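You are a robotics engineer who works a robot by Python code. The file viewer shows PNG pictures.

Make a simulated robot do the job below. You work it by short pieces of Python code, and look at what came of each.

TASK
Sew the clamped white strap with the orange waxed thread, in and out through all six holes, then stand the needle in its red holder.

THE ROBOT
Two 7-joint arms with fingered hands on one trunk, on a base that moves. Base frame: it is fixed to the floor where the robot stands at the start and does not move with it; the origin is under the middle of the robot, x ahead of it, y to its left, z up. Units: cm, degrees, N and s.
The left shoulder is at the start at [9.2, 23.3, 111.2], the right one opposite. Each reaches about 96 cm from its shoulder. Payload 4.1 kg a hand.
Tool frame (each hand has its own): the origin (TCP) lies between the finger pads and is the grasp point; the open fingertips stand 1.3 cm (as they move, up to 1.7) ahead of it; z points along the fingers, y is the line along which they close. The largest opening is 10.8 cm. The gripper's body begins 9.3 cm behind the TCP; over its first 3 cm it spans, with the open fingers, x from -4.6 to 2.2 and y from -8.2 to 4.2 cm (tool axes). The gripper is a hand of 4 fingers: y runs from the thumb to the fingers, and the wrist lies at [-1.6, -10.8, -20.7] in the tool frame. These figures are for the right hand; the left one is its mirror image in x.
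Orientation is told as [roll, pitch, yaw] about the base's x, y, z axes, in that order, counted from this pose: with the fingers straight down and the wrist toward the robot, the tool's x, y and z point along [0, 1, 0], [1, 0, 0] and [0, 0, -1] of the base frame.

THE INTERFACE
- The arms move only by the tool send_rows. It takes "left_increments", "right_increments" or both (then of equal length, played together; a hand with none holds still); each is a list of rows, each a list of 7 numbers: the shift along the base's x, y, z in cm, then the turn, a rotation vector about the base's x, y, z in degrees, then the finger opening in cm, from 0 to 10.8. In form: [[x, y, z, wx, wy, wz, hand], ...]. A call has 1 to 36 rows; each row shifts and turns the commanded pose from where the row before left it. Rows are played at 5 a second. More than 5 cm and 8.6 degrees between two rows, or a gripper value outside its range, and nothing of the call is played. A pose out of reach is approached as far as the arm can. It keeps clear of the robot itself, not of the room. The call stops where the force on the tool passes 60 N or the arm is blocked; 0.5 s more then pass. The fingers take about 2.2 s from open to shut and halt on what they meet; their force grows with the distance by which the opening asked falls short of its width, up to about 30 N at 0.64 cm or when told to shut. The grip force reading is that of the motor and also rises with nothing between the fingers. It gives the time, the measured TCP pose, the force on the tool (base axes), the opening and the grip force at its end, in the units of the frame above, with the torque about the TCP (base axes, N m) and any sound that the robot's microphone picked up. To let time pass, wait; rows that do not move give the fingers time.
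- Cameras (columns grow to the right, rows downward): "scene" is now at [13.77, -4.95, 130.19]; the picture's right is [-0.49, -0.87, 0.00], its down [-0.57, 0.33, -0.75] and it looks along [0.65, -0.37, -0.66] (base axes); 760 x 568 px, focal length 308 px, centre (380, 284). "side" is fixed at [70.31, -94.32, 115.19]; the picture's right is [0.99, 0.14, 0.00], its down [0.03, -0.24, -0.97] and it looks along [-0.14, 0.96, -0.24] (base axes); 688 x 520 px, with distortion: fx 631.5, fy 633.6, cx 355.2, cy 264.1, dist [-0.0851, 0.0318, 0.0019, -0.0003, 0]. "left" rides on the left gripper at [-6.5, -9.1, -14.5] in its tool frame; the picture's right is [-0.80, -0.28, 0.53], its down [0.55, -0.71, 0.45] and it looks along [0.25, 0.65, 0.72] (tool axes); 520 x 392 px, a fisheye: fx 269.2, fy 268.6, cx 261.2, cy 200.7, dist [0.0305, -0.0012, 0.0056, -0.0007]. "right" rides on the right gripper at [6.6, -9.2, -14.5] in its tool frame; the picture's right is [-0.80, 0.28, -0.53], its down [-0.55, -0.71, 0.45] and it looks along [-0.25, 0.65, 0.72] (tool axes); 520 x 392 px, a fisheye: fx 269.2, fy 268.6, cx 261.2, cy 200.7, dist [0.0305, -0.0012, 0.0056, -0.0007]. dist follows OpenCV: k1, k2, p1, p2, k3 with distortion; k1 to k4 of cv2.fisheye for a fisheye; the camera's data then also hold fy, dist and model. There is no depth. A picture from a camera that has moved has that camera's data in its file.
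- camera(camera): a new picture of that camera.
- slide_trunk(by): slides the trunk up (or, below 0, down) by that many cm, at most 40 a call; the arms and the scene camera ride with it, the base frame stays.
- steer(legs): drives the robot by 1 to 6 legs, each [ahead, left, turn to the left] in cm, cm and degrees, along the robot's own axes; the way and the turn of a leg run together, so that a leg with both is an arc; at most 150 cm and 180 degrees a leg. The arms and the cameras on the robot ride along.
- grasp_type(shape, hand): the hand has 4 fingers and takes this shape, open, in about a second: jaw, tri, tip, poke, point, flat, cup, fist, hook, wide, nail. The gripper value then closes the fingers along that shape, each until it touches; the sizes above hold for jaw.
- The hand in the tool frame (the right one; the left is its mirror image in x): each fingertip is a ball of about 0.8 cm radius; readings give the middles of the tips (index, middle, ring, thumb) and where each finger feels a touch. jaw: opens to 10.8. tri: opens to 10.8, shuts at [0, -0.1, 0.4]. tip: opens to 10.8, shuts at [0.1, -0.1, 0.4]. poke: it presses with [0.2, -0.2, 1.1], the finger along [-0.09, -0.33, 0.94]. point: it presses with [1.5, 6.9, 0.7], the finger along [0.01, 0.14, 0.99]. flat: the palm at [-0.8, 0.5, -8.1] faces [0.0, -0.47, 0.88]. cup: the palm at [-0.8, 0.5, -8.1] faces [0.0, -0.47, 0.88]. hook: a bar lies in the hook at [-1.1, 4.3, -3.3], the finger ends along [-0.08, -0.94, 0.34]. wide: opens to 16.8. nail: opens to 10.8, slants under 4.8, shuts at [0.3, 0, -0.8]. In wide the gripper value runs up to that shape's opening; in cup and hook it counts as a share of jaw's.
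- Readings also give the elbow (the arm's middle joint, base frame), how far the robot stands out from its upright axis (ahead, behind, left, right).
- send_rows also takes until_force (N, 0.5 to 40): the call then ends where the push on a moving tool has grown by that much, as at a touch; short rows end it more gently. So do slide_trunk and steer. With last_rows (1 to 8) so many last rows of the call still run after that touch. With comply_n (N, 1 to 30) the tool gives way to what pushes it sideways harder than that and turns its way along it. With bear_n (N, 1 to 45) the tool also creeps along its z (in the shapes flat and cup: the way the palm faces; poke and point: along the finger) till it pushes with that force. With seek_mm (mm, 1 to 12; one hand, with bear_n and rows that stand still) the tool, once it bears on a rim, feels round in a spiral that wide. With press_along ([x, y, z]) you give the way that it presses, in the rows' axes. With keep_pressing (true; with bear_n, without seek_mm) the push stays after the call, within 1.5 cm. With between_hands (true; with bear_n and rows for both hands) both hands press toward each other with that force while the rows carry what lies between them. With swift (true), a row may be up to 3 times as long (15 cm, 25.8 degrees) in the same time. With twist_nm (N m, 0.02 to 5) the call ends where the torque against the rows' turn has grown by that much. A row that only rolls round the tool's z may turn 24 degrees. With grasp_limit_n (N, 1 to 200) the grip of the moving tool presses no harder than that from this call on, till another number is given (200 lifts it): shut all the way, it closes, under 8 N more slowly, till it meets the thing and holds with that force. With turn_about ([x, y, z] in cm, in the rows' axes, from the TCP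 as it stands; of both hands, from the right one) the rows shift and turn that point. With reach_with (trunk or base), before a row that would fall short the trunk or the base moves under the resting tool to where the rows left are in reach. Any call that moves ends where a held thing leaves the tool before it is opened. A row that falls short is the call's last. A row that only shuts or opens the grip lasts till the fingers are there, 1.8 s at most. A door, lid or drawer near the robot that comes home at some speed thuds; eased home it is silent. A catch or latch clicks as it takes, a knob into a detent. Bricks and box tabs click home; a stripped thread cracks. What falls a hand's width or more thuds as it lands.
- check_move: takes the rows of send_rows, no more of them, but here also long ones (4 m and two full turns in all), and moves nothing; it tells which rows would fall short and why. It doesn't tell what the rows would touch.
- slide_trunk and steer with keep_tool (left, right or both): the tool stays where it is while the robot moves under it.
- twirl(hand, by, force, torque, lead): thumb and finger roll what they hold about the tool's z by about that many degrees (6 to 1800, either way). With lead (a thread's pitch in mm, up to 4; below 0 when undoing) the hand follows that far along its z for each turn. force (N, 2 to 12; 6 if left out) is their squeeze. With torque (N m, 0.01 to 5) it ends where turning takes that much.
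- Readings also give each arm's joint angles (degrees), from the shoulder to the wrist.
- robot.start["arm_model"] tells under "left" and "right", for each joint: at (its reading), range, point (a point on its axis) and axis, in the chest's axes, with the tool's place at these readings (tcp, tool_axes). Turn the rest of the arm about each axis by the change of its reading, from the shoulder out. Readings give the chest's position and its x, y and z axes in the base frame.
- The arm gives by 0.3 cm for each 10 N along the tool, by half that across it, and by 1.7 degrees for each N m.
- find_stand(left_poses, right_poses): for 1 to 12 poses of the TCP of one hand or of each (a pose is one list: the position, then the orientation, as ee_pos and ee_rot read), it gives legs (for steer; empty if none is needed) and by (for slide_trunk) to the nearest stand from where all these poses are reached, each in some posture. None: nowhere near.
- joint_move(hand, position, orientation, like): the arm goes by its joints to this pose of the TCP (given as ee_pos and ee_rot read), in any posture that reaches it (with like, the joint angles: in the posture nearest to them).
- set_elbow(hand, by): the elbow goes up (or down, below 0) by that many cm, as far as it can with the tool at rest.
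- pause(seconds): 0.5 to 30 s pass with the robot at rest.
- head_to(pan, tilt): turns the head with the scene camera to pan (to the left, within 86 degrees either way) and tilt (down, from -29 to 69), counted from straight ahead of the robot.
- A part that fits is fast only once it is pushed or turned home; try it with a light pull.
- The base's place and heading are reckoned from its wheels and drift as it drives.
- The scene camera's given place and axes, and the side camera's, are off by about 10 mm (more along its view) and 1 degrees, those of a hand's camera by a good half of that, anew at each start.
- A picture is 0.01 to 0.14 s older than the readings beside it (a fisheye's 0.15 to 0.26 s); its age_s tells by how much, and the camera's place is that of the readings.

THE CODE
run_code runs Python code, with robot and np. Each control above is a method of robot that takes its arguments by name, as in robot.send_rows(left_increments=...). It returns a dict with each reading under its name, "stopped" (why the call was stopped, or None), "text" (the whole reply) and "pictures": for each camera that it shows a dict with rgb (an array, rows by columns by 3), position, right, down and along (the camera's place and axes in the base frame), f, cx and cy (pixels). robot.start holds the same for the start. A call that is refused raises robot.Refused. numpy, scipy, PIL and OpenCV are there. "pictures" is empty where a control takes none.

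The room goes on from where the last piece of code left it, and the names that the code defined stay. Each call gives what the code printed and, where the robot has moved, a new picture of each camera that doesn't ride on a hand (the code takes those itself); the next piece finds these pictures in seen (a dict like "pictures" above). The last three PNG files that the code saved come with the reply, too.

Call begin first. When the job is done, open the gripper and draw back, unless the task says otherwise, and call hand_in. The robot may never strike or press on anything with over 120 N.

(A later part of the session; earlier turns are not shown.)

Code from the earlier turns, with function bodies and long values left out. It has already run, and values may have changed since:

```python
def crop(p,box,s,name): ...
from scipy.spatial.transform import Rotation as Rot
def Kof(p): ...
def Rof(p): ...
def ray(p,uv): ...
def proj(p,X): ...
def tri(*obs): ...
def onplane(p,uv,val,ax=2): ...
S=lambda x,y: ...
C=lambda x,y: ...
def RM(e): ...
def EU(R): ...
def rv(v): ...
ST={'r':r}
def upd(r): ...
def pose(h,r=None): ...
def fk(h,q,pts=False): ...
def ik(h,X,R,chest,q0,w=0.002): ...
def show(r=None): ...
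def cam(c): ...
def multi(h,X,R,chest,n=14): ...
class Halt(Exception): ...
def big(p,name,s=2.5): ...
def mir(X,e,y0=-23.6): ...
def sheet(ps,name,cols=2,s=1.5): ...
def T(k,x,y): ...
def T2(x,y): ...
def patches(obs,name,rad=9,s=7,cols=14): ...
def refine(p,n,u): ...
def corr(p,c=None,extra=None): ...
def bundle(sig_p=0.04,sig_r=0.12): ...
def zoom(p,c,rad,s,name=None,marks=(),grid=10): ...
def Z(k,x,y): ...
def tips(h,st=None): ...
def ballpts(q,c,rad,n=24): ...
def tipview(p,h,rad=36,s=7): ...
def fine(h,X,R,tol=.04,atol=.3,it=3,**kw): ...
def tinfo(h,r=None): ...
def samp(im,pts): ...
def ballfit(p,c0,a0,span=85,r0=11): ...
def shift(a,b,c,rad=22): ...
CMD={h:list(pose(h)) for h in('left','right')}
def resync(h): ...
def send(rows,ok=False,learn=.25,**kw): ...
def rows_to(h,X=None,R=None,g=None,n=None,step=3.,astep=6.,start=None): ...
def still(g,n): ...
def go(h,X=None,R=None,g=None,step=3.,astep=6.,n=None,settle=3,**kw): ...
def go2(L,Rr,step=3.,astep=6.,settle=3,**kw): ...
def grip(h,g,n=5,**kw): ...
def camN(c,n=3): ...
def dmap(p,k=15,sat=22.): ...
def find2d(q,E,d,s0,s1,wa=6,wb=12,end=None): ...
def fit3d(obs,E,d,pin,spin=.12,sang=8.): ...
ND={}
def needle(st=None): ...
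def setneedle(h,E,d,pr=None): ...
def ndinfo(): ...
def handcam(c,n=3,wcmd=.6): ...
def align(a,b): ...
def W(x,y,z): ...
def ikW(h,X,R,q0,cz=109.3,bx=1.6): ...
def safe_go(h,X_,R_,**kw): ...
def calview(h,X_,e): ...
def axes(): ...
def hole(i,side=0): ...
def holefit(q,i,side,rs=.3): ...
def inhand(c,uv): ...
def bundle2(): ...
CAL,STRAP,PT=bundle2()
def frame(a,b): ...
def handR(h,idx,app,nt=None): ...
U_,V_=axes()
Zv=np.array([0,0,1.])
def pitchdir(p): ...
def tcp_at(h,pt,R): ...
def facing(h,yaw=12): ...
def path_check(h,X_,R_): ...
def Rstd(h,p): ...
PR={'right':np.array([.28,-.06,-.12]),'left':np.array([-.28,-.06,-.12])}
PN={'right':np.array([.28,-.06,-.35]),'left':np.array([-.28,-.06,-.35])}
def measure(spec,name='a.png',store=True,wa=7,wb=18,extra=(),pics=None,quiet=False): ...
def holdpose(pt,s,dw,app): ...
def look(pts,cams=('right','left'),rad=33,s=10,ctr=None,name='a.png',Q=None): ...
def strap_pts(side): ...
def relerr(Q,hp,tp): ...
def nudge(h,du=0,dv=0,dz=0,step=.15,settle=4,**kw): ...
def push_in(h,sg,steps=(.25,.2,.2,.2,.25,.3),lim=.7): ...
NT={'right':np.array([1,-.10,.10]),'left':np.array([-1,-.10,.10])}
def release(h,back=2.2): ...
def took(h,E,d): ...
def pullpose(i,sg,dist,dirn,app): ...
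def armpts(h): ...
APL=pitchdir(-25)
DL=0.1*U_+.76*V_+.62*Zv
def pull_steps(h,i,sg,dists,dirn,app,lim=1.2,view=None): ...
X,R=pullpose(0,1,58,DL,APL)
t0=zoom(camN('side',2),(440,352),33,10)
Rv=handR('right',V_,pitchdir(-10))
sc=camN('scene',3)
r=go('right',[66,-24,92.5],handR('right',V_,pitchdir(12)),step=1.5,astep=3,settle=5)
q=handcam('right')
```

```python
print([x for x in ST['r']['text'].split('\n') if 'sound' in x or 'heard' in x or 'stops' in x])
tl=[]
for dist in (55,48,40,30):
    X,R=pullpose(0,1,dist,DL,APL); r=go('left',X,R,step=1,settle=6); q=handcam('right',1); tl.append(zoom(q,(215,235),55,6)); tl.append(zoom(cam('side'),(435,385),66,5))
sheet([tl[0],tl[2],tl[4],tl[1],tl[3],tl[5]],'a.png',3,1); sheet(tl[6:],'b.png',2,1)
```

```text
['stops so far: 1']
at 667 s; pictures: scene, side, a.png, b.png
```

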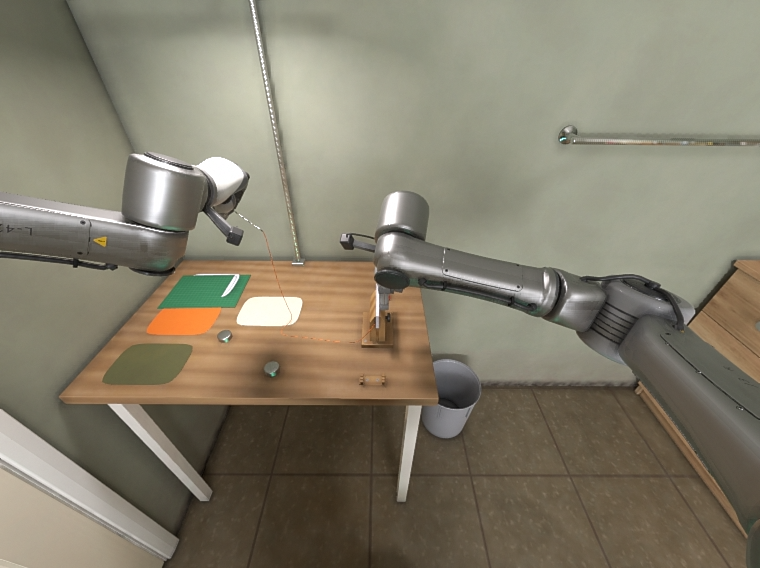

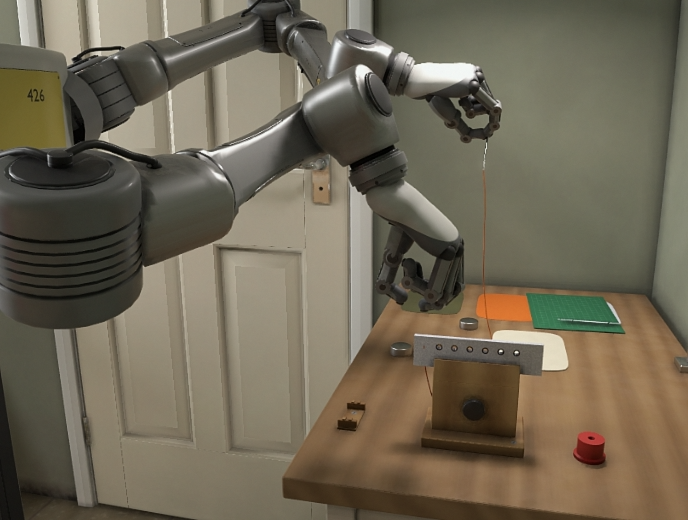

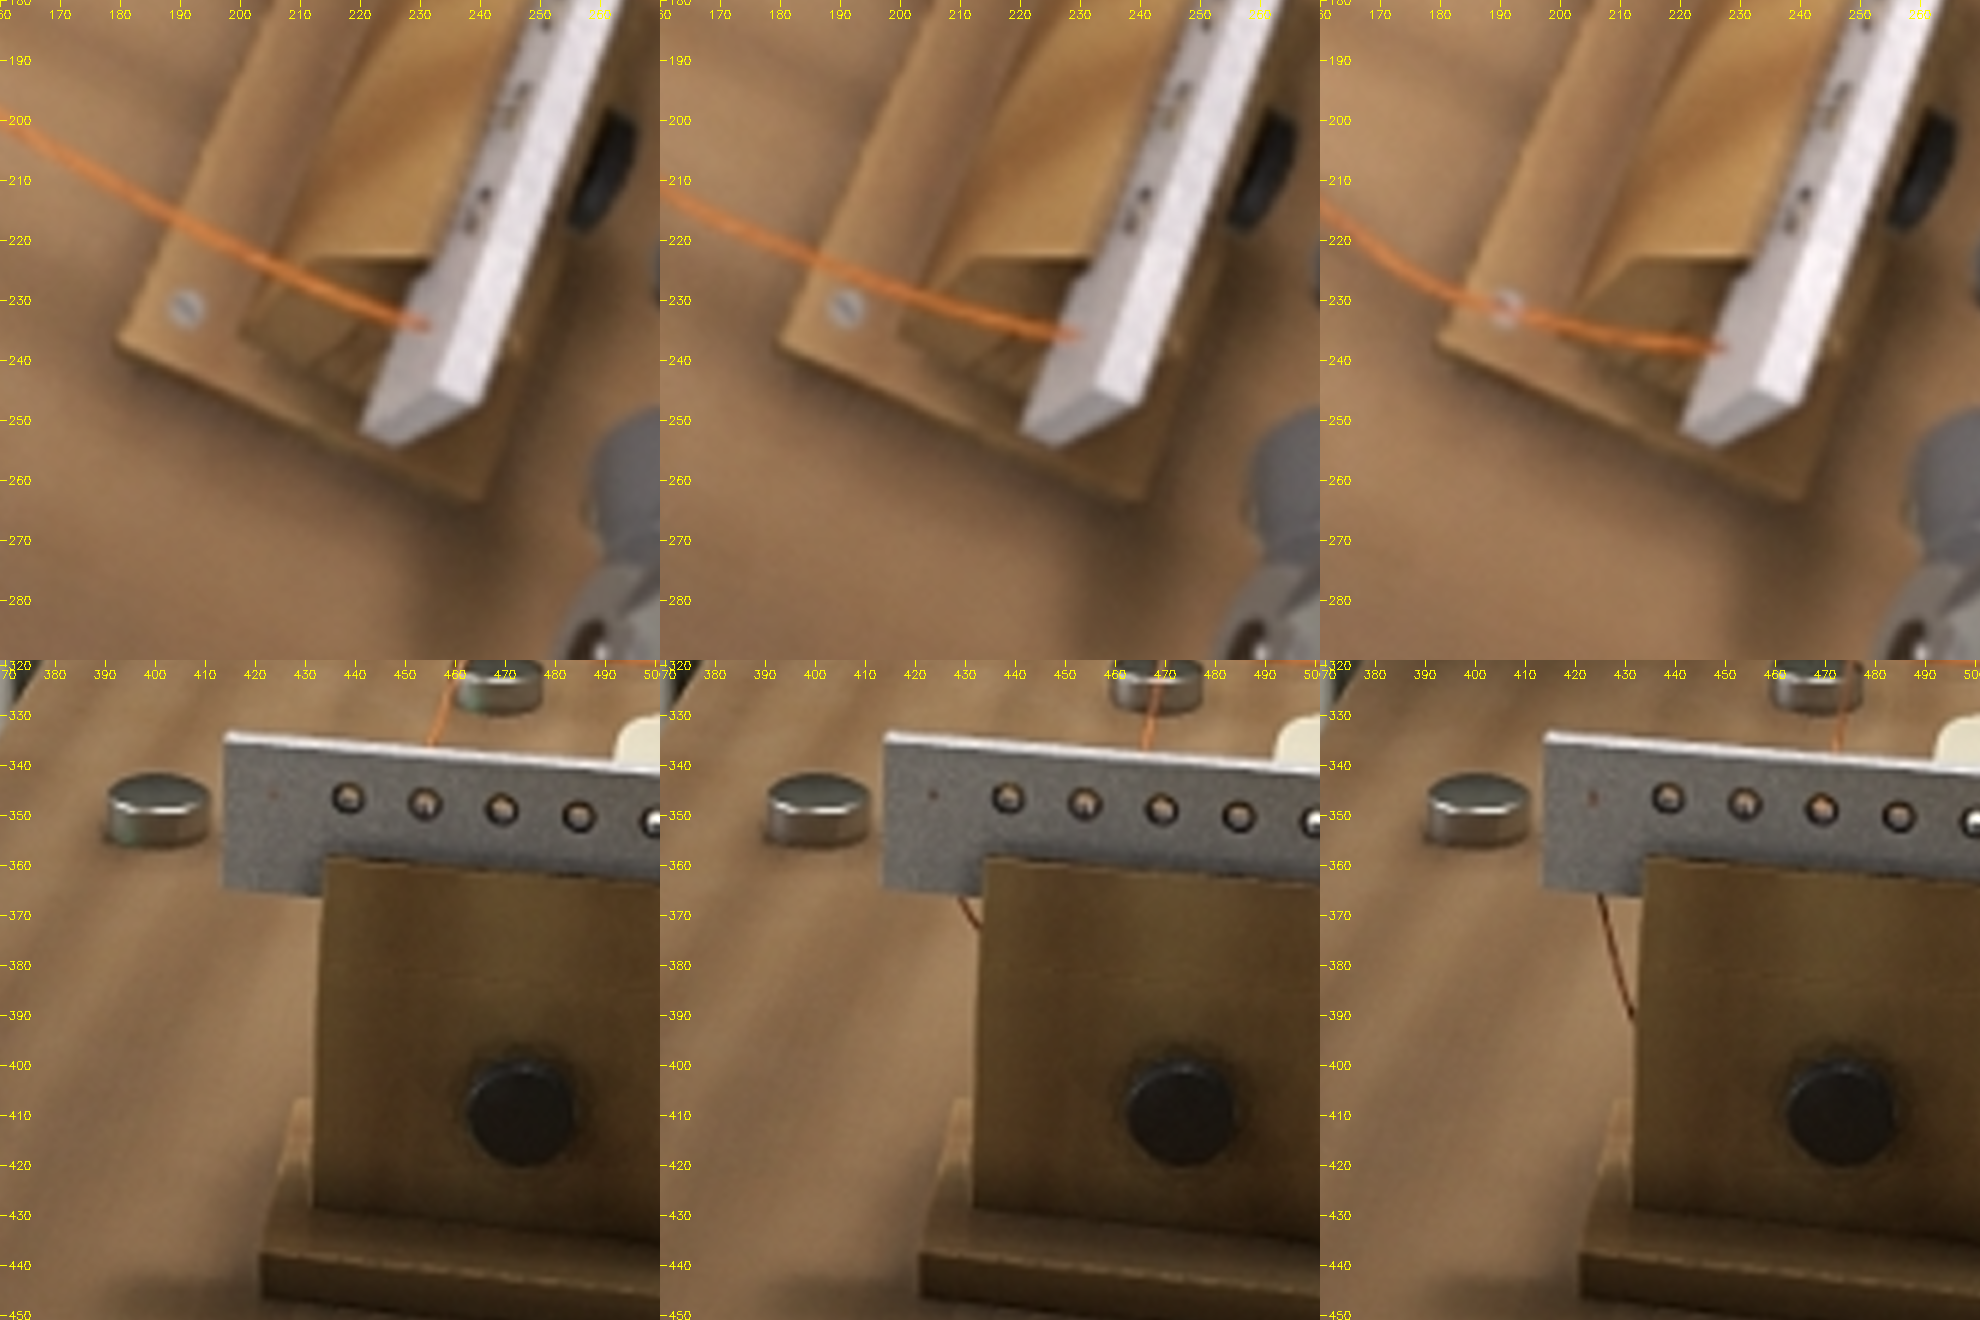

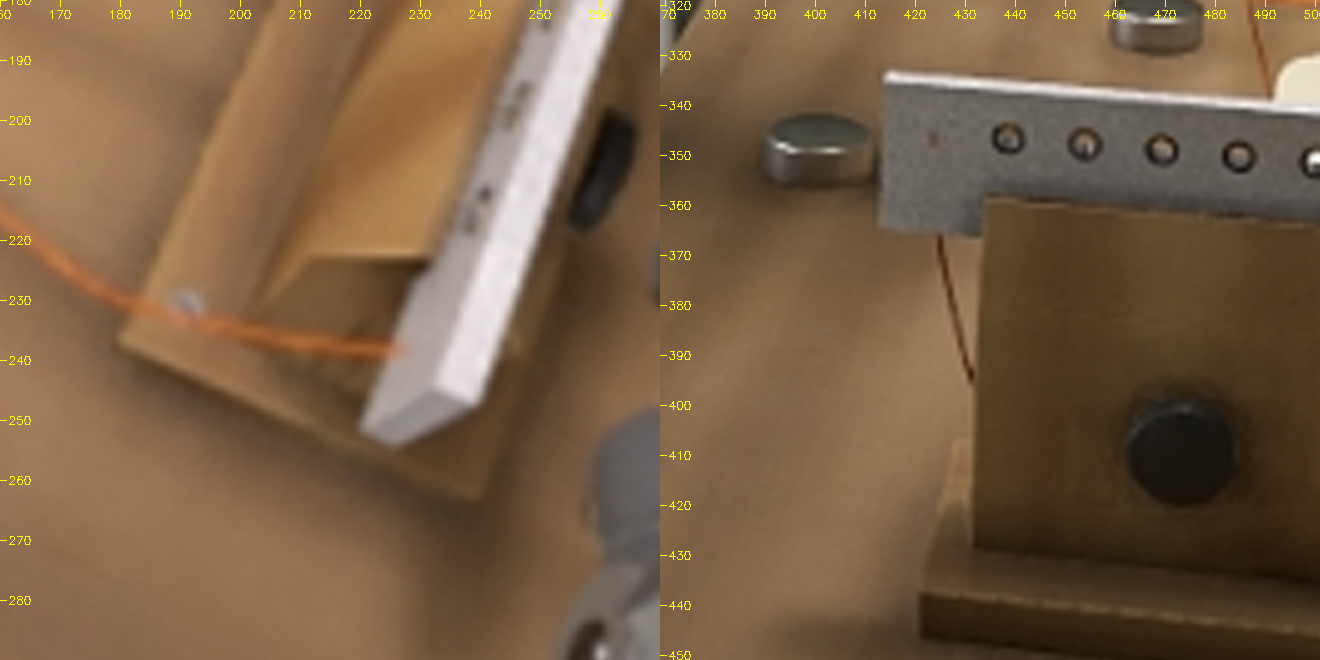

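```python
X,R=holdpose([66,-8,95],0,V_,pitchdir(-30)); r=go('right',[60,-24,95],Rstd('right',20),step=1.5,astep=3,settle=0); r=go('left',X,R,step=1.2,astep=3,settle=0)
X,R=holdpose([63,-10,91],0,V_,pitchdir(-30)); r=go('left',X,R,step=1,settle=3)
RR=Rstd('right',20); r=go('right',tcp_at('right',np.array([63,-10,92])-6*V_,RR),RR,step=1.2,settle=6); show(); tinfo('left')
E,d=measure([('left',5.8,0.2,False),('right',5.8,0.2,False)]); print(E,d)
```

```text
t 678.1 stopped None
  left [63.73, -2.75, 91.02] [-8.6, -29.5, 1.4] F [-0.1, -0.3, -0.2] w 0.0 gf 8.2 nail q [74.6, 69.7, -109.5, 131.9, -11.6, -72.0, 127.5] elb [38.44, 31.19, 117.54]
  right [62.37, -16.22, 91.7] [3.4, 20.5, -11.0] F [0.1, -0.8, -0.1] w 1.22 gf 0.1 nail q [74.3, 23.2, -63.3, 100.1, 61.1, -97.6, 93.5] elb [45.47, -49.44, 108.8]
left [63.73, -2.75, 91.02] gf 8.2 w 0.0 tips [-0.33  0.43 -0.81] [-0.28 -0.45 -0.9 ] touch [[-0.19, 0.15, -0.24], None, None, [-0.21, -0.04, -0.15]] F [-0.07, -0.09, 0.0]
left score 0.59 [271.87 239.78] [347.31 208.03] None
right score 0.71 [103.28 166.04] [181.67 199.42] None
res [-0.18  0.03 -0.31 -0.02 -0.01  0.    0.13 -0.02 -0.2   0.03]
needle in left s=7.05 pinch [-0.23 -0.04 -0.09] dir [ 0.98  0.07 -0.19] slopes y 4.4 z -11.2
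[ 63.52 -10.    90.51] [0.02 1.   0.08]
at 678 s; pictures: scene, side, a.png
```

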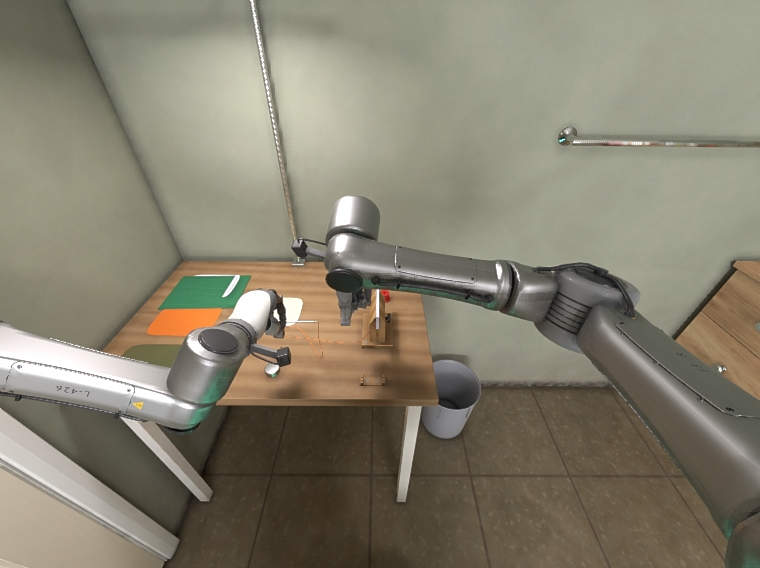

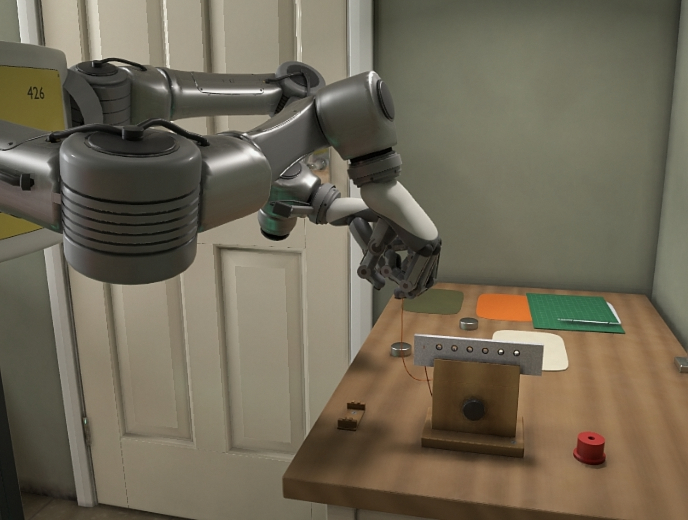

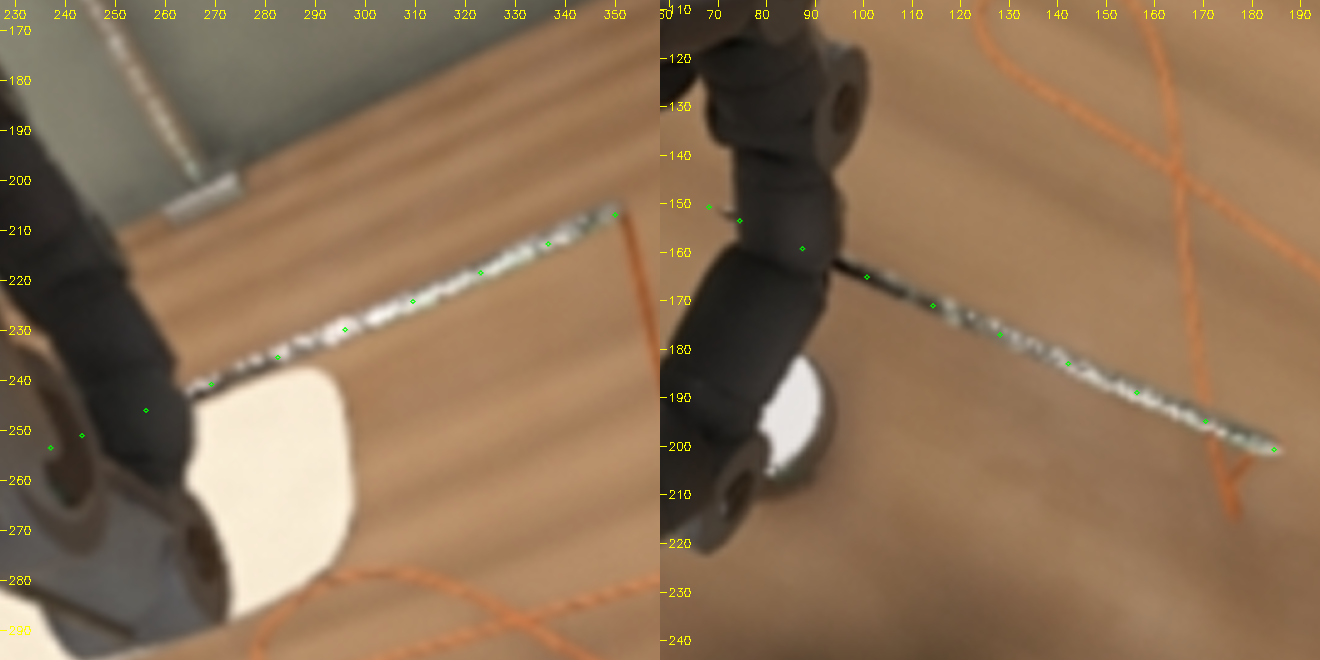

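```python
import inspect, types
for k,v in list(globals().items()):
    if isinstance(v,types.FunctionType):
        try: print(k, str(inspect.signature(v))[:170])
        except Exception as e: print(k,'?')
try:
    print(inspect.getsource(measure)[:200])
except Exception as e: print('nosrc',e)
print({k:(v if not isinstance(v,(dict,list)) else type(v)) for k,v in ND.items()})
print(U_,V_,Zv,STRAP, PN, PR, NT)
print([hole(i,-1).round(2) for i in range(-1,6)])
```

```text
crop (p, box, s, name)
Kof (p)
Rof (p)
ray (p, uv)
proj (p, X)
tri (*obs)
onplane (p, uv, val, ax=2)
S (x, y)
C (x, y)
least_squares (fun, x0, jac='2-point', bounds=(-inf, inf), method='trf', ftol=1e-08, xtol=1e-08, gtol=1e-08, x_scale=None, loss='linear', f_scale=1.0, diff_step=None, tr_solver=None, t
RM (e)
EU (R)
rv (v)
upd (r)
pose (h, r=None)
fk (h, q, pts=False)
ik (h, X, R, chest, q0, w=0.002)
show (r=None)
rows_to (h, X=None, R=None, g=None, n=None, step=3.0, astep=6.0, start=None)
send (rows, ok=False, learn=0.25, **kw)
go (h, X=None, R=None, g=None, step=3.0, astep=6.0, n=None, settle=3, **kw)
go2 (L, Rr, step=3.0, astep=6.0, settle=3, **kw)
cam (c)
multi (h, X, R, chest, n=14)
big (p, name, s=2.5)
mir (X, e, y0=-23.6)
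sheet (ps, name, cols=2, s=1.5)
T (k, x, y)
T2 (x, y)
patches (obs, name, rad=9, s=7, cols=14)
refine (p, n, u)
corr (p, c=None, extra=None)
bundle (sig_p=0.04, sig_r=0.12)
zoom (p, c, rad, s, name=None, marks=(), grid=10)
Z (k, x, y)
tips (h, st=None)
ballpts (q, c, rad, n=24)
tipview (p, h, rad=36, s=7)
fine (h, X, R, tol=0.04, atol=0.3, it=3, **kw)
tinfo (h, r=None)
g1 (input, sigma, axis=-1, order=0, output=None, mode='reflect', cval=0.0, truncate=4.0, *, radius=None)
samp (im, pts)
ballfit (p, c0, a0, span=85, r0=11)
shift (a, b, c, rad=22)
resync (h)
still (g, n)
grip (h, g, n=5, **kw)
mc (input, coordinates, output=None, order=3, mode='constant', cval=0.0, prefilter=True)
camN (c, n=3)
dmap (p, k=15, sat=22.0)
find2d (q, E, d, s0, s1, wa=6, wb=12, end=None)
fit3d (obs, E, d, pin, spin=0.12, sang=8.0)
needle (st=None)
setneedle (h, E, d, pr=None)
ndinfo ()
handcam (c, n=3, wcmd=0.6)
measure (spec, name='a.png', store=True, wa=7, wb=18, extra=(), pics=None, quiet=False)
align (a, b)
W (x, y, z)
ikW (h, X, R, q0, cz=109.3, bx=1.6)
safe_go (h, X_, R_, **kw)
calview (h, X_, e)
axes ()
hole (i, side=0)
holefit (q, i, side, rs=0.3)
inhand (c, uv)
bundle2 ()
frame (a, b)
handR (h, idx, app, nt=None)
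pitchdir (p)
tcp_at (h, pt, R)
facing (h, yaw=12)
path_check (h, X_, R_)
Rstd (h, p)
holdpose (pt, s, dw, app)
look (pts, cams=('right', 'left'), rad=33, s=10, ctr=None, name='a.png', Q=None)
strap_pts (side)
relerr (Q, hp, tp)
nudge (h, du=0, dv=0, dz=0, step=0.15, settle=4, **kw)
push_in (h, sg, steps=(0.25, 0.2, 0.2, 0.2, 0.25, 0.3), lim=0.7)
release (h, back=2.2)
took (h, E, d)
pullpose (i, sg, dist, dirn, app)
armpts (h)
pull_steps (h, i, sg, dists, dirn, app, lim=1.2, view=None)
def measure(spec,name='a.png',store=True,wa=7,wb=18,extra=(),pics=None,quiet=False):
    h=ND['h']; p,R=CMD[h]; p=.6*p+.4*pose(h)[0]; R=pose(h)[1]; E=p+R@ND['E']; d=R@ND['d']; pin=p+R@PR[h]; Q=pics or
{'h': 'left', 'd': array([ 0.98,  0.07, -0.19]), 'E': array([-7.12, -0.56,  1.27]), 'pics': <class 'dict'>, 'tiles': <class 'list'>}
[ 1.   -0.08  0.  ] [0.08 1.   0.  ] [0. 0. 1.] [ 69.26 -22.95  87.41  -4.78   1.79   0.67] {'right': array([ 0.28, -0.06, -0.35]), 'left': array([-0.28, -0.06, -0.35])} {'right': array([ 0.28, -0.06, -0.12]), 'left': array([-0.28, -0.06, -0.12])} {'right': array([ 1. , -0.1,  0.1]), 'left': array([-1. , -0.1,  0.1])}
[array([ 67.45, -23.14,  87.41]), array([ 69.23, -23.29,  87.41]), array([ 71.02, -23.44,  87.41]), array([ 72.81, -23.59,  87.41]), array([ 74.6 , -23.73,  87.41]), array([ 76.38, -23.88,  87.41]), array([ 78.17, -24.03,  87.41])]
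at 678 s; pictures: none, as the robot has not moved
```

```python
big(cam('scene'),'a.png',2); big(cam('side'),'b.png',2)
```

```text
at 678 s; pictures: a.png, b.png
```

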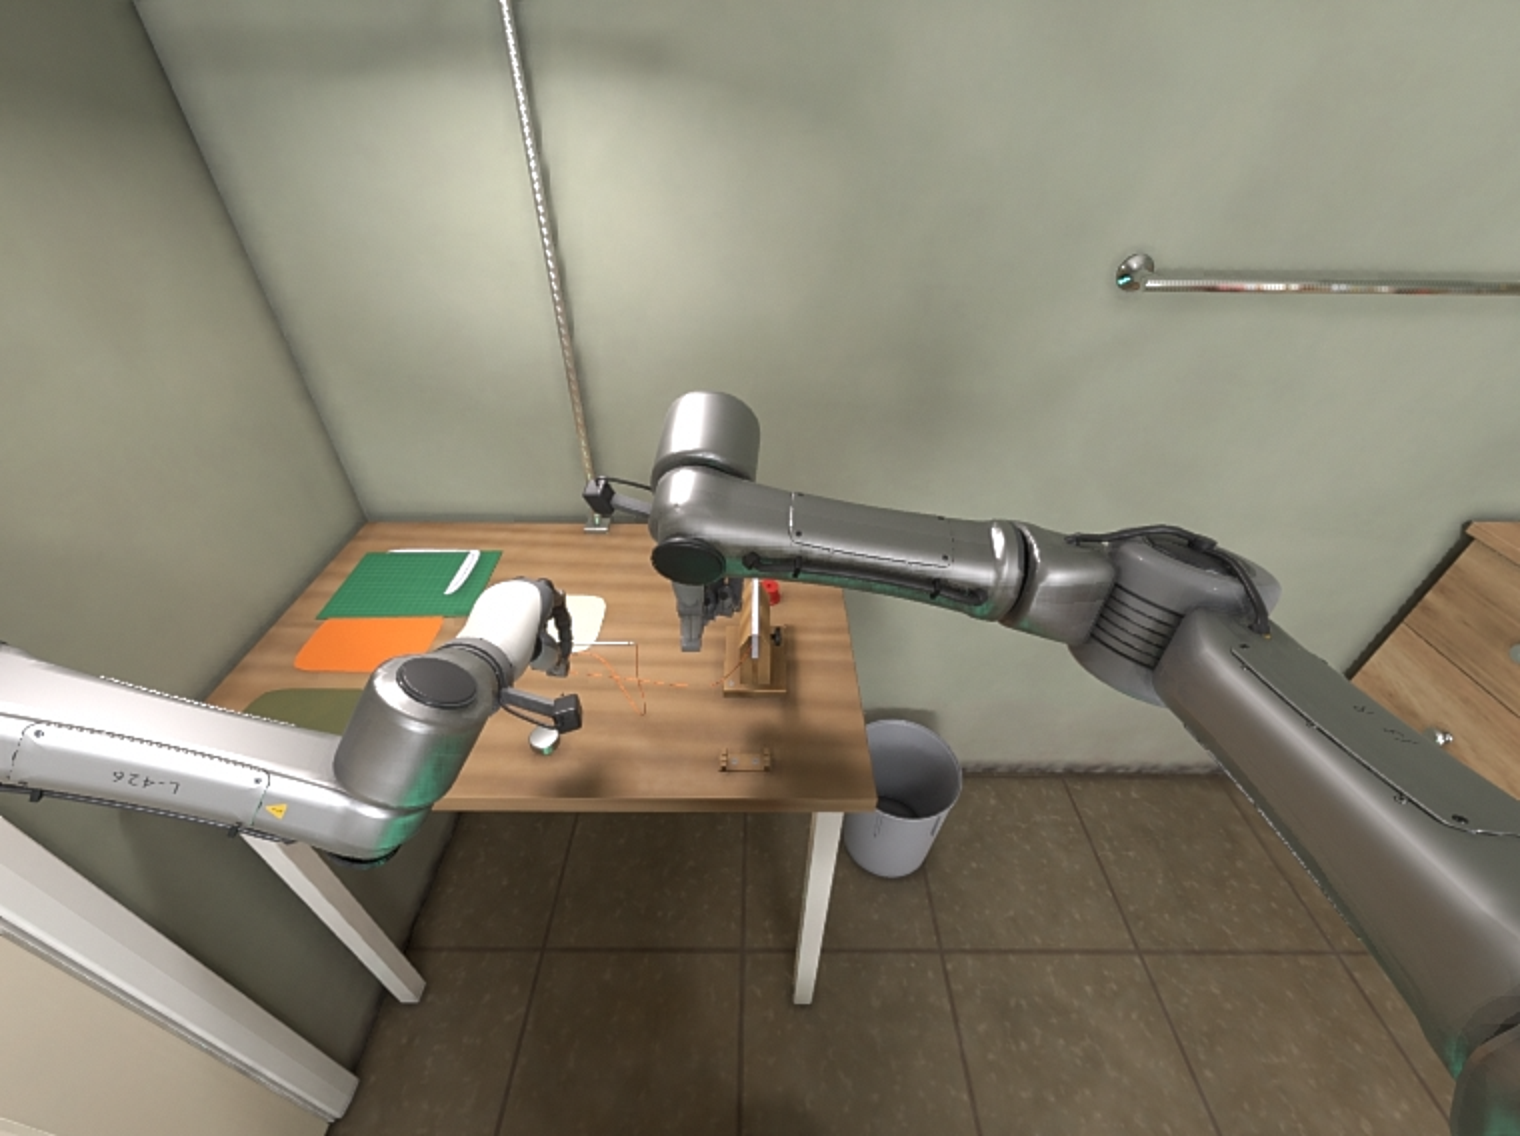

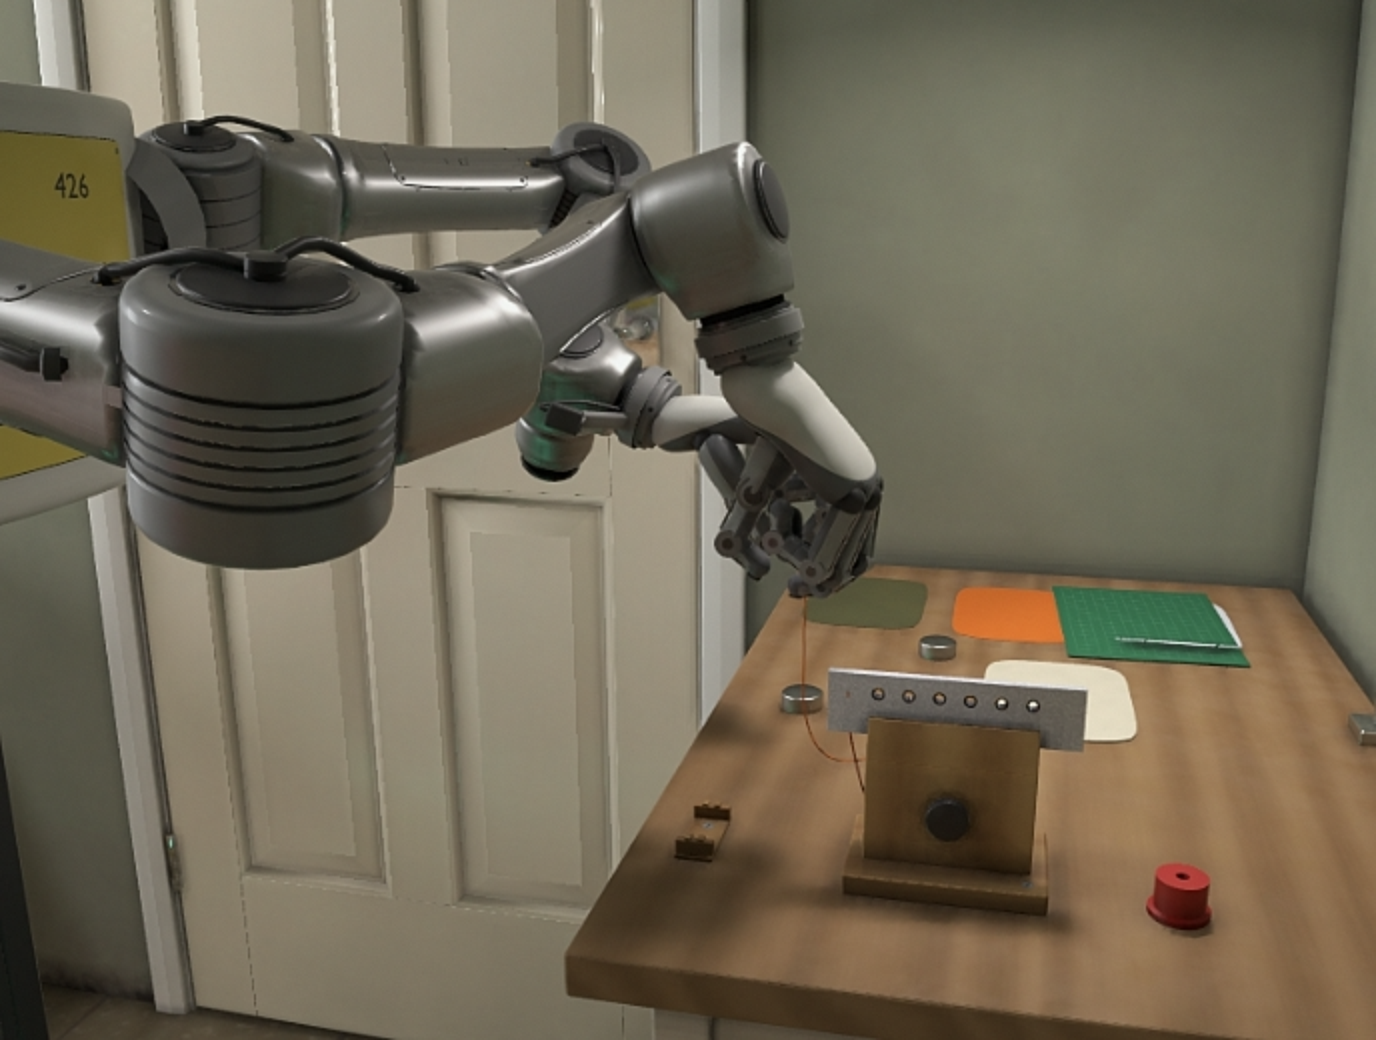

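```python
OTH={'left':'right','right':'left'}; SG={'right':1,'left':-1}   # SG: direction (along V_) of that hand's index side
PIT1={'left':-55,'right':12}
def both(d,**kw): return go2(d['left'],d['right'],**kw)
def pose1(P1,gap=7.):
    h=ND['h']; o=OTH[h]; dw=-SG[h]*V_
    Xh,Rh=holdpose(P1,7.0,dw,pitchdir(PIT1[h])); Ro=Rstd(o,PIT1[o])
    Xo=tcp_at(o,np.array(P1)-dw*(2.85+gap),Ro)
    return {h:(Xh,Rh),o:(Xo,Ro)}
P1=np.array([70,-12,101.]); d=pose1(P1)
for h in d: path_check(h,*d[h]); print(h,d[h][0],EU(d[h][1]))
both(d,step=1.5,astep=4,settle=5); show()
E,dd=measure([('left',5.8,0,'eye'),('right',5.8,0,'eye')],store=False)
E0,d0=needle(); print('pred',E0,d0,'meas',E,dd)
```

```text
left every row is in reach
left [ 70.14 -11.75 100.94] [-17.1  -53.93   2.51]
right every row is in reach
right [ 69.11 -22.06 100.63] [  4.45  12.5  -10.6 ]
t 681.6 stopped None
  left [70.09, -11.77, 100.76] [-17.1, -54.1, 2.4] F [-0.1, -0.6, -0.2] w 0.0 gf 7.8 nail q [79.5, 59.3, -105.7, 121.6, -26.8, -78.9, 133.1] elb [43.74, 25.48, 116.52]
  right [68.98, -22.03, 100.74] [4.2, 12.7, -10.6] F [-0.6, -0.3, 0.1] w 1.22 gf 0.1 nail q [82.1, 30.7, -60.0, 96.6, 63.4, -96.0, 85.1] elb [45.73, -52.93, 114.3]
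left score 0.51 [272.66 240.03] [350.73 206.18] [353.45 205.  ]
right score 0.64 [144.94 185.65] [232.5  227.18] [230.31 226.14]
res [ 2.38 -0.23 -0.27 -0.01 -0.01  0.   -0.65  0.03 -1.97 -0.06 -0.02  1.62]
pred [ 69.4  -18.98 100.96] [0.08 1.   0.  ] meas [ 69.3  -18.93 101.29] [ 0.09  1.   -0.01]
at 682 s; pictures: scene, side, a.png
```

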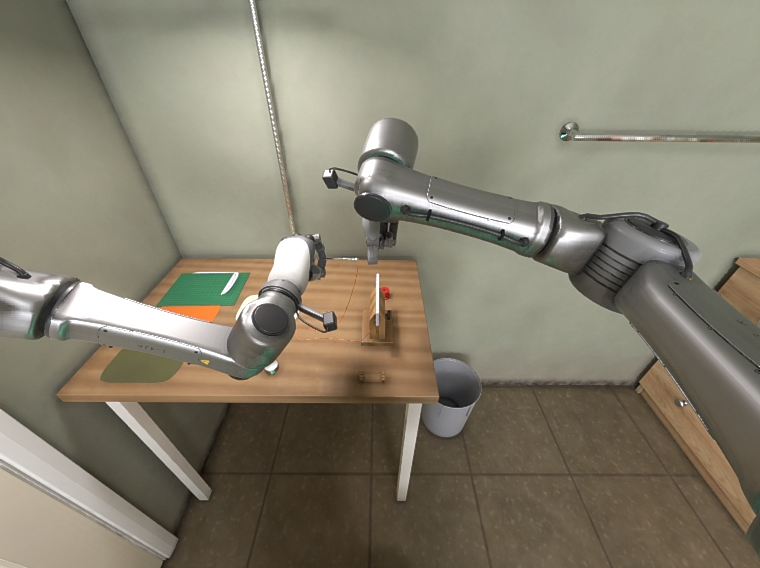

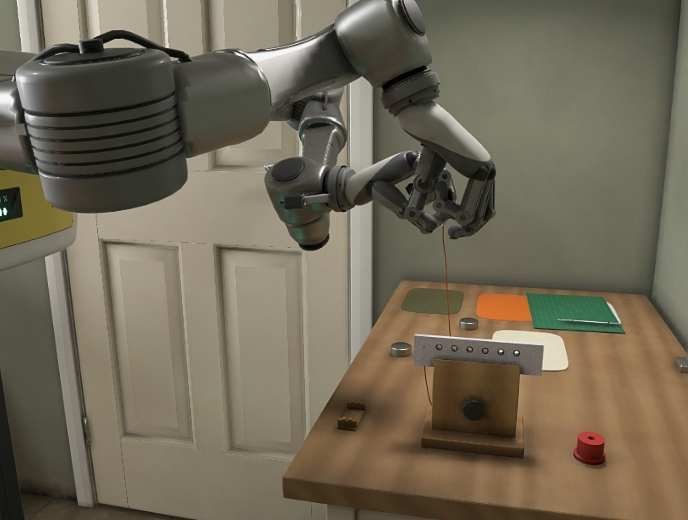

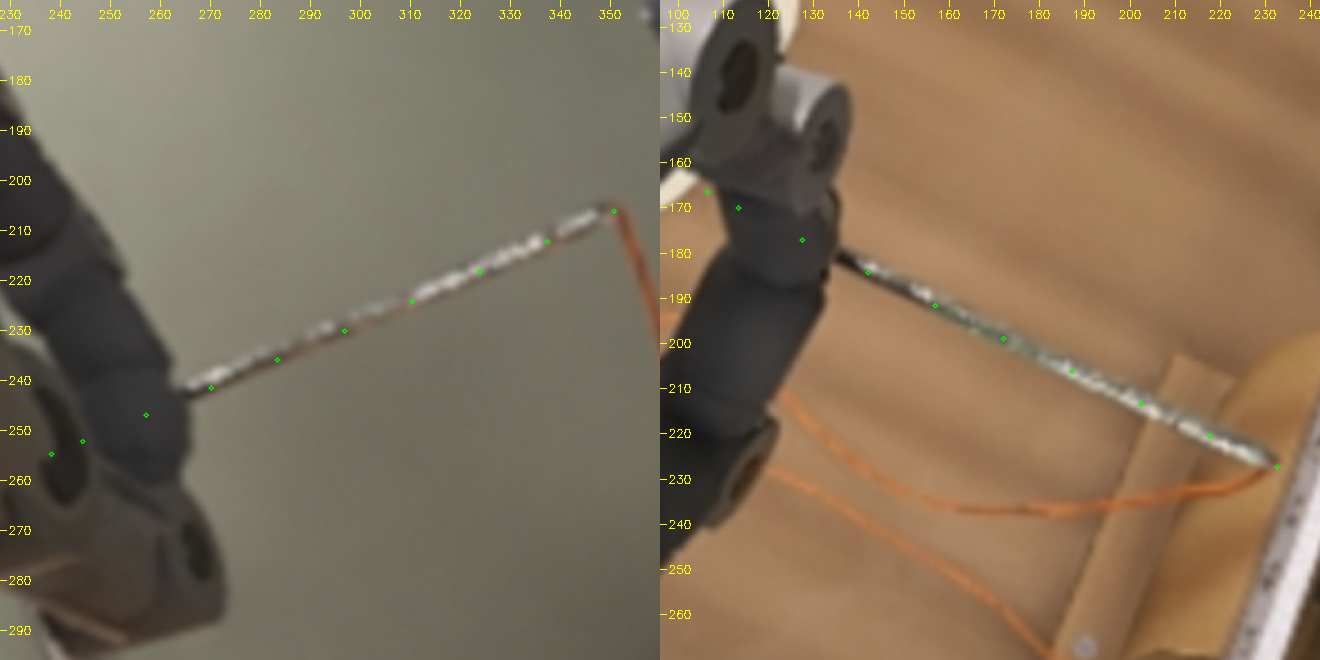

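```python
r=grip('left',0,5); tinfo('left'); tinfo('right')
for k in range(2):
    E,dd=measure([('left',5.8,0,'eye'),('right',5.8,0,'eye')],store=False,name=None)
    p,R=pose('left'); print(CMD['left'][0],p,'E in hand',R.T@(E-p),R.T@dd,'pinch',R.T@(E+7.05*dd-p))
Q=ND['pics']; E0,d0=needle()
pts=[E0+d0*s for s in np.r_[0:8.01:1]]
tl=[zoom(q,proj(q,E0+d0*4.5)[0],75,6,marks=proj(q,pts)) for q in Q.values()]
sheet(tl,'a.png',2,1)
```

```text
left [70.09, -11.77, 100.76] gf 7.2 w 0.0 tips [-0.31  0.5  -0.8 ] [-0.28 -0.45 -0.9 ] touch [[-0.18, 0.25, -0.19], None, None, [-0.16, -0.04, -0.08]] F [-0.21, 0.3, 0.06]
right [68.98, -22.03, 100.74] gf 0.1 w 1.22 tips [ 0.21  1.46 -0.72] [ 0.12 -1.58 -0.95] touch None F [0.15, 0.16, 0.06]
left score 0.54 [271.28 240.87] [349.28 206.73] [350.15 206.34]
right score 0.65 [143.51 184.93] [230.85 227.07] [230.23 226.77]
res [ 2.21 -0.23 -0.38  0.01 -0.03  0.01 -0.6   0.06 -0.57 -0.11  0.01  0.5 ]
[ 70.13 -11.76 100.89] [ 70.09 -11.77 100.76] E in hand [-7.06 -0.21  0.91] [ 0.98  0.07 -0.17] pinch [-0.13  0.27 -0.29]
left score 0.54 [271.31 240.84] [349.28 206.73] [350.17 206.34]
right score 0.65 [143.51 184.96] [230.96 226.83] [230.12 226.43]
res [ 2.22 -0.23 -0.34 -0.02 -0.03 -0.   -0.61  0.06 -0.66 -0.09  0.    0.58]
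[ 70.13 -11.76 100.89] [ 70.09 -11.77 100.76] E in hand [-7.05 -0.2   0.92] [ 0.98  0.07 -0.17] pinch [-0.13  0.27 -0.3 ]
at 683 s; pictures: scene, side, a.png
```

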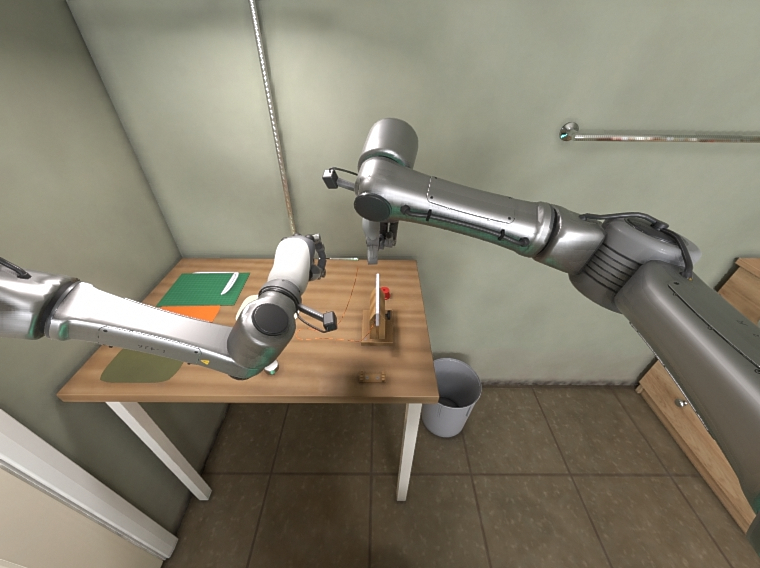

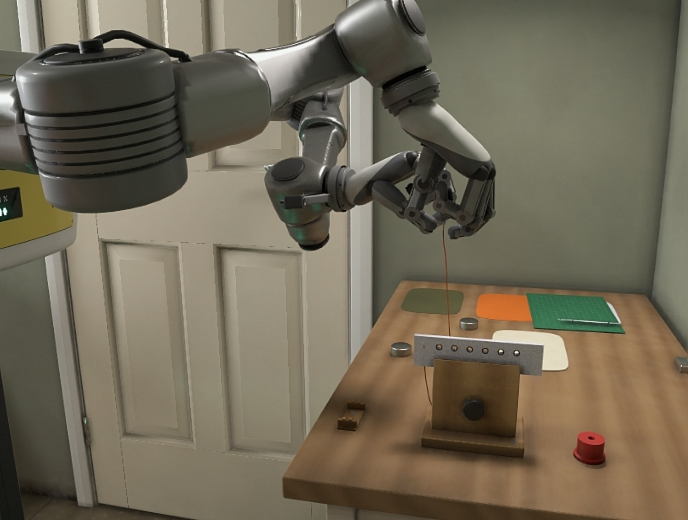

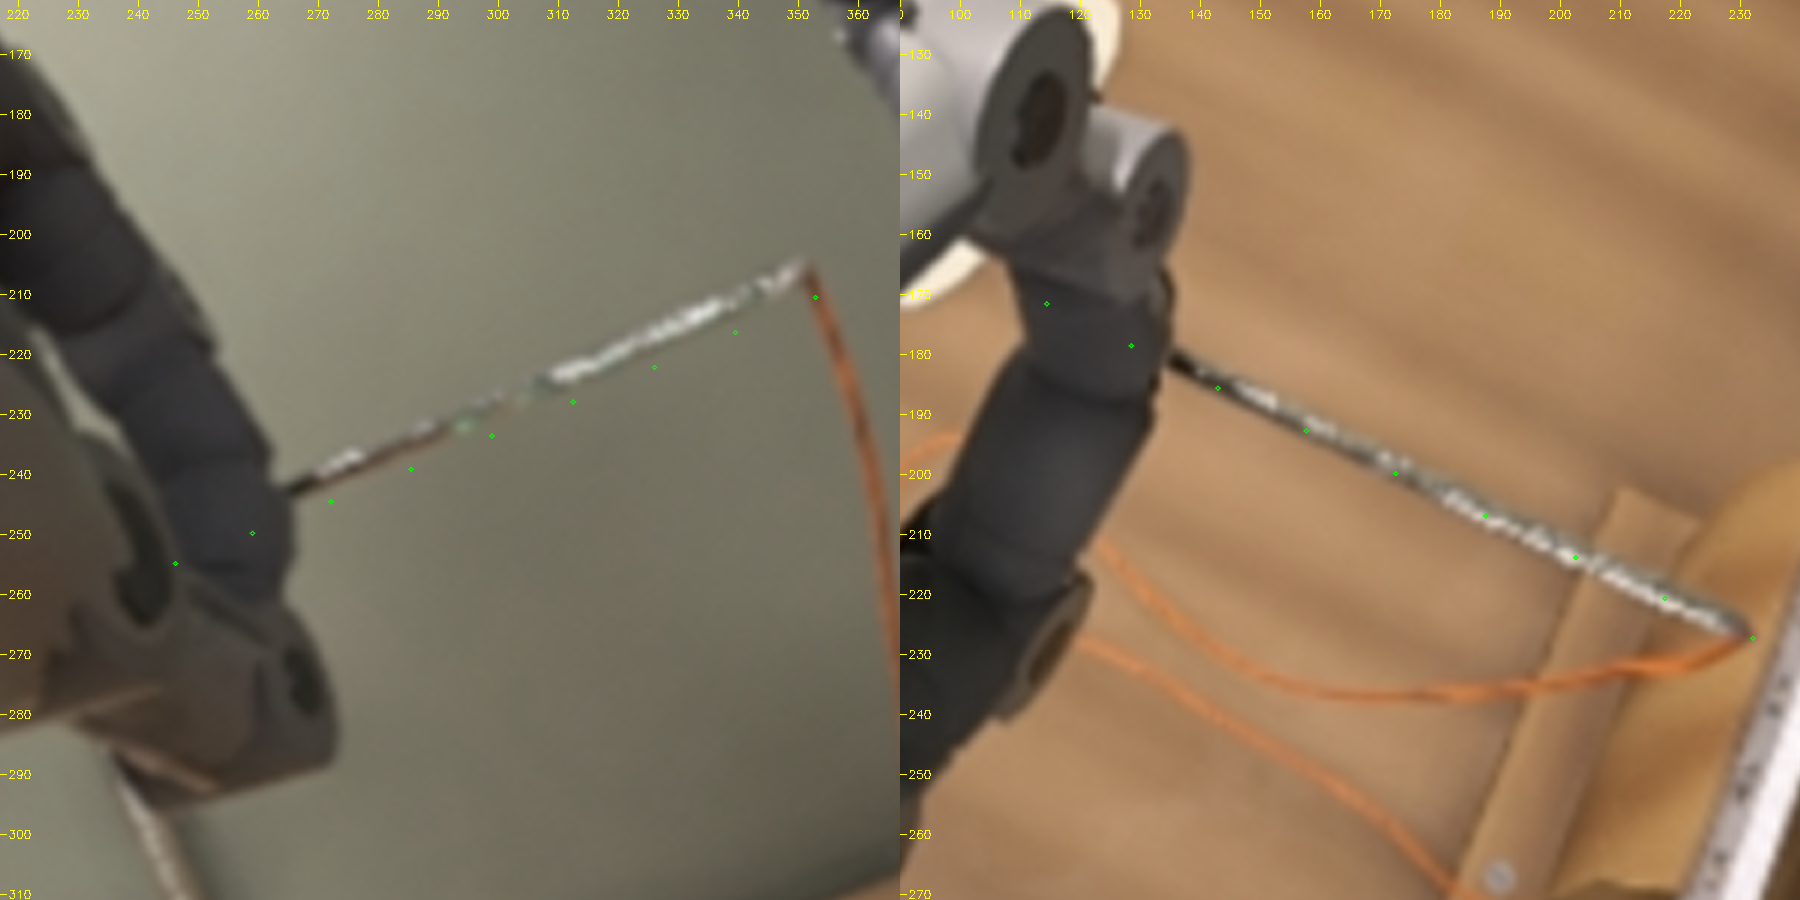

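```python
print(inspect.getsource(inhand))
for c in('left','right'):
    q=cam(c); p,R=pose(c); print(c,R.T@(np.array(q['position'])-p),(R.T@Rof(q).T).T.round(4).tolist(), CAL[c], CMD[c][0]-p, Rot.from_matrix(CMD[c][1]@R.T).as_rotvec(degrees=True))
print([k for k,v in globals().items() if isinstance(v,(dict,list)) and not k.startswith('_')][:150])
```

```text
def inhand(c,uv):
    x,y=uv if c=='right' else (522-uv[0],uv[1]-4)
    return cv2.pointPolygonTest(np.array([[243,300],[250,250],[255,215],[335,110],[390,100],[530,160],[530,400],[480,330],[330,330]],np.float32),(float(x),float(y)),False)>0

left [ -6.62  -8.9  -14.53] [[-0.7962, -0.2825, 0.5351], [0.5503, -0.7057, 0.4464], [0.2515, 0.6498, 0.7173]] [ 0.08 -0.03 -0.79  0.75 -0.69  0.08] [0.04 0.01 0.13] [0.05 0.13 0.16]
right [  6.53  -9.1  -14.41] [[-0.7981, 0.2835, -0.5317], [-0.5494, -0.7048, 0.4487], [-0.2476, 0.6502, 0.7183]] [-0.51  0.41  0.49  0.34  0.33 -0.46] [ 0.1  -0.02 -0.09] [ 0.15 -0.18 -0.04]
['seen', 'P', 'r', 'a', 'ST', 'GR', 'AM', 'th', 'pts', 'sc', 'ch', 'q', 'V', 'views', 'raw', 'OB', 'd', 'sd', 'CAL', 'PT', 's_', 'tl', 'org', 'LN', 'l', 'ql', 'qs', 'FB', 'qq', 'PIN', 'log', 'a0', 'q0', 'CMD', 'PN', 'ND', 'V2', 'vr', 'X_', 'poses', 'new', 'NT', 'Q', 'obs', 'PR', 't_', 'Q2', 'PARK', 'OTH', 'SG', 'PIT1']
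at 683 s; pictures: none, as the robot has not moved
```

```python
L_=[]
for k in range(10):
    s=.6*(-1)**k
    send({'right':[[0,-s,0,0,0,0,1.3]]+still(1.3,4)},learn=0)
    q=cam('right'); p,R=pose('right')
    L_.append((CMD['right'][0].copy(),CMD['right'][1].copy(),p,R,np.array(q['position']),Rof(q)))
np.set_printoptions(precision=3,suppress=True)
for c,Rc,p,R,cp,cR in L_:
    print('ee-cmd',p-c,Rot.from_matrix(R@Rc.T).as_rotvec(degrees=True),'cam-cmd',cp-c-Rc@[6.6,-9.2,-14.5],Rot.from_matrix(cR.T@L_[0][5]).as_rotvec(degrees=True))
print(q['position'],q['right'].tolist() if hasattr(q['right'],'tolist') else q['right'])
```

```text
ee-cmd [-0.079  0.152  0.006] [-0.15   0.177  0.038] cam-cmd [ 0.045 -0.01  -0.088] [ 0. -0. -0.]
ee-cmd [0.021 0.022 0.096] [-0.15   0.177  0.038] cam-cmd [-0.025 -0.13   0.002] [ 0.02   0.003 -0.01 ]
ee-cmd [-0.019 -0.058 -0.034] [-0.15   0.177  0.038] cam-cmd [ 0.075 -0.04  -0.108] [ 0.055  0.022 -0.005]
ee-cmd [ 0.011 -0.118  0.086] [-0.15   0.177  0.038] cam-cmd [ 0.015 -0.04  -0.168] [ 0.034  0.002 -0.04 ]
ee-cmd [ 0.041 -0.018  0.036] [-0.15   0.177  0.038] cam-cmd [ 0.015 -0.09  -0.058] [ 0.108 -0.013 -0.028]
ee-cmd [ 0.011 -0.088  0.066] [-0.15   0.177  0.038] cam-cmd [-0.055 -0.14  -0.128] [ 0.023 -0.082  0.055]
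ee-cmd [0.041 0.032 0.056] [-0.15   0.177  0.038] cam-cmd [ 0.065 -0.09  -0.118] [0.138 0.033 0.107]
ee-cmd [-0.089 -0.238  0.066] [-0.15   0.177  0.038] cam-cmd [ 0.115 -0.1   -0.068] [ 0.074 -0.127 -0.023]
ee-cmd [-0.039  0.112 -0.004] [-0.15   0.177  0.038] cam-cmd [0.015 0.02  0.022] [-0.024  0.028  0.025]
ee-cmd [-0.029  0.082 -0.024] [-0.15   0.177  0.038] cam-cmd [-0.055 -0.09  -0.058] [ 0.024 -0.058  0.029]
[ 64.4  -15.71 117.2 ] [0.2197, -0.8906, 0.3982]
at 698 s; pictures: scene, side
```

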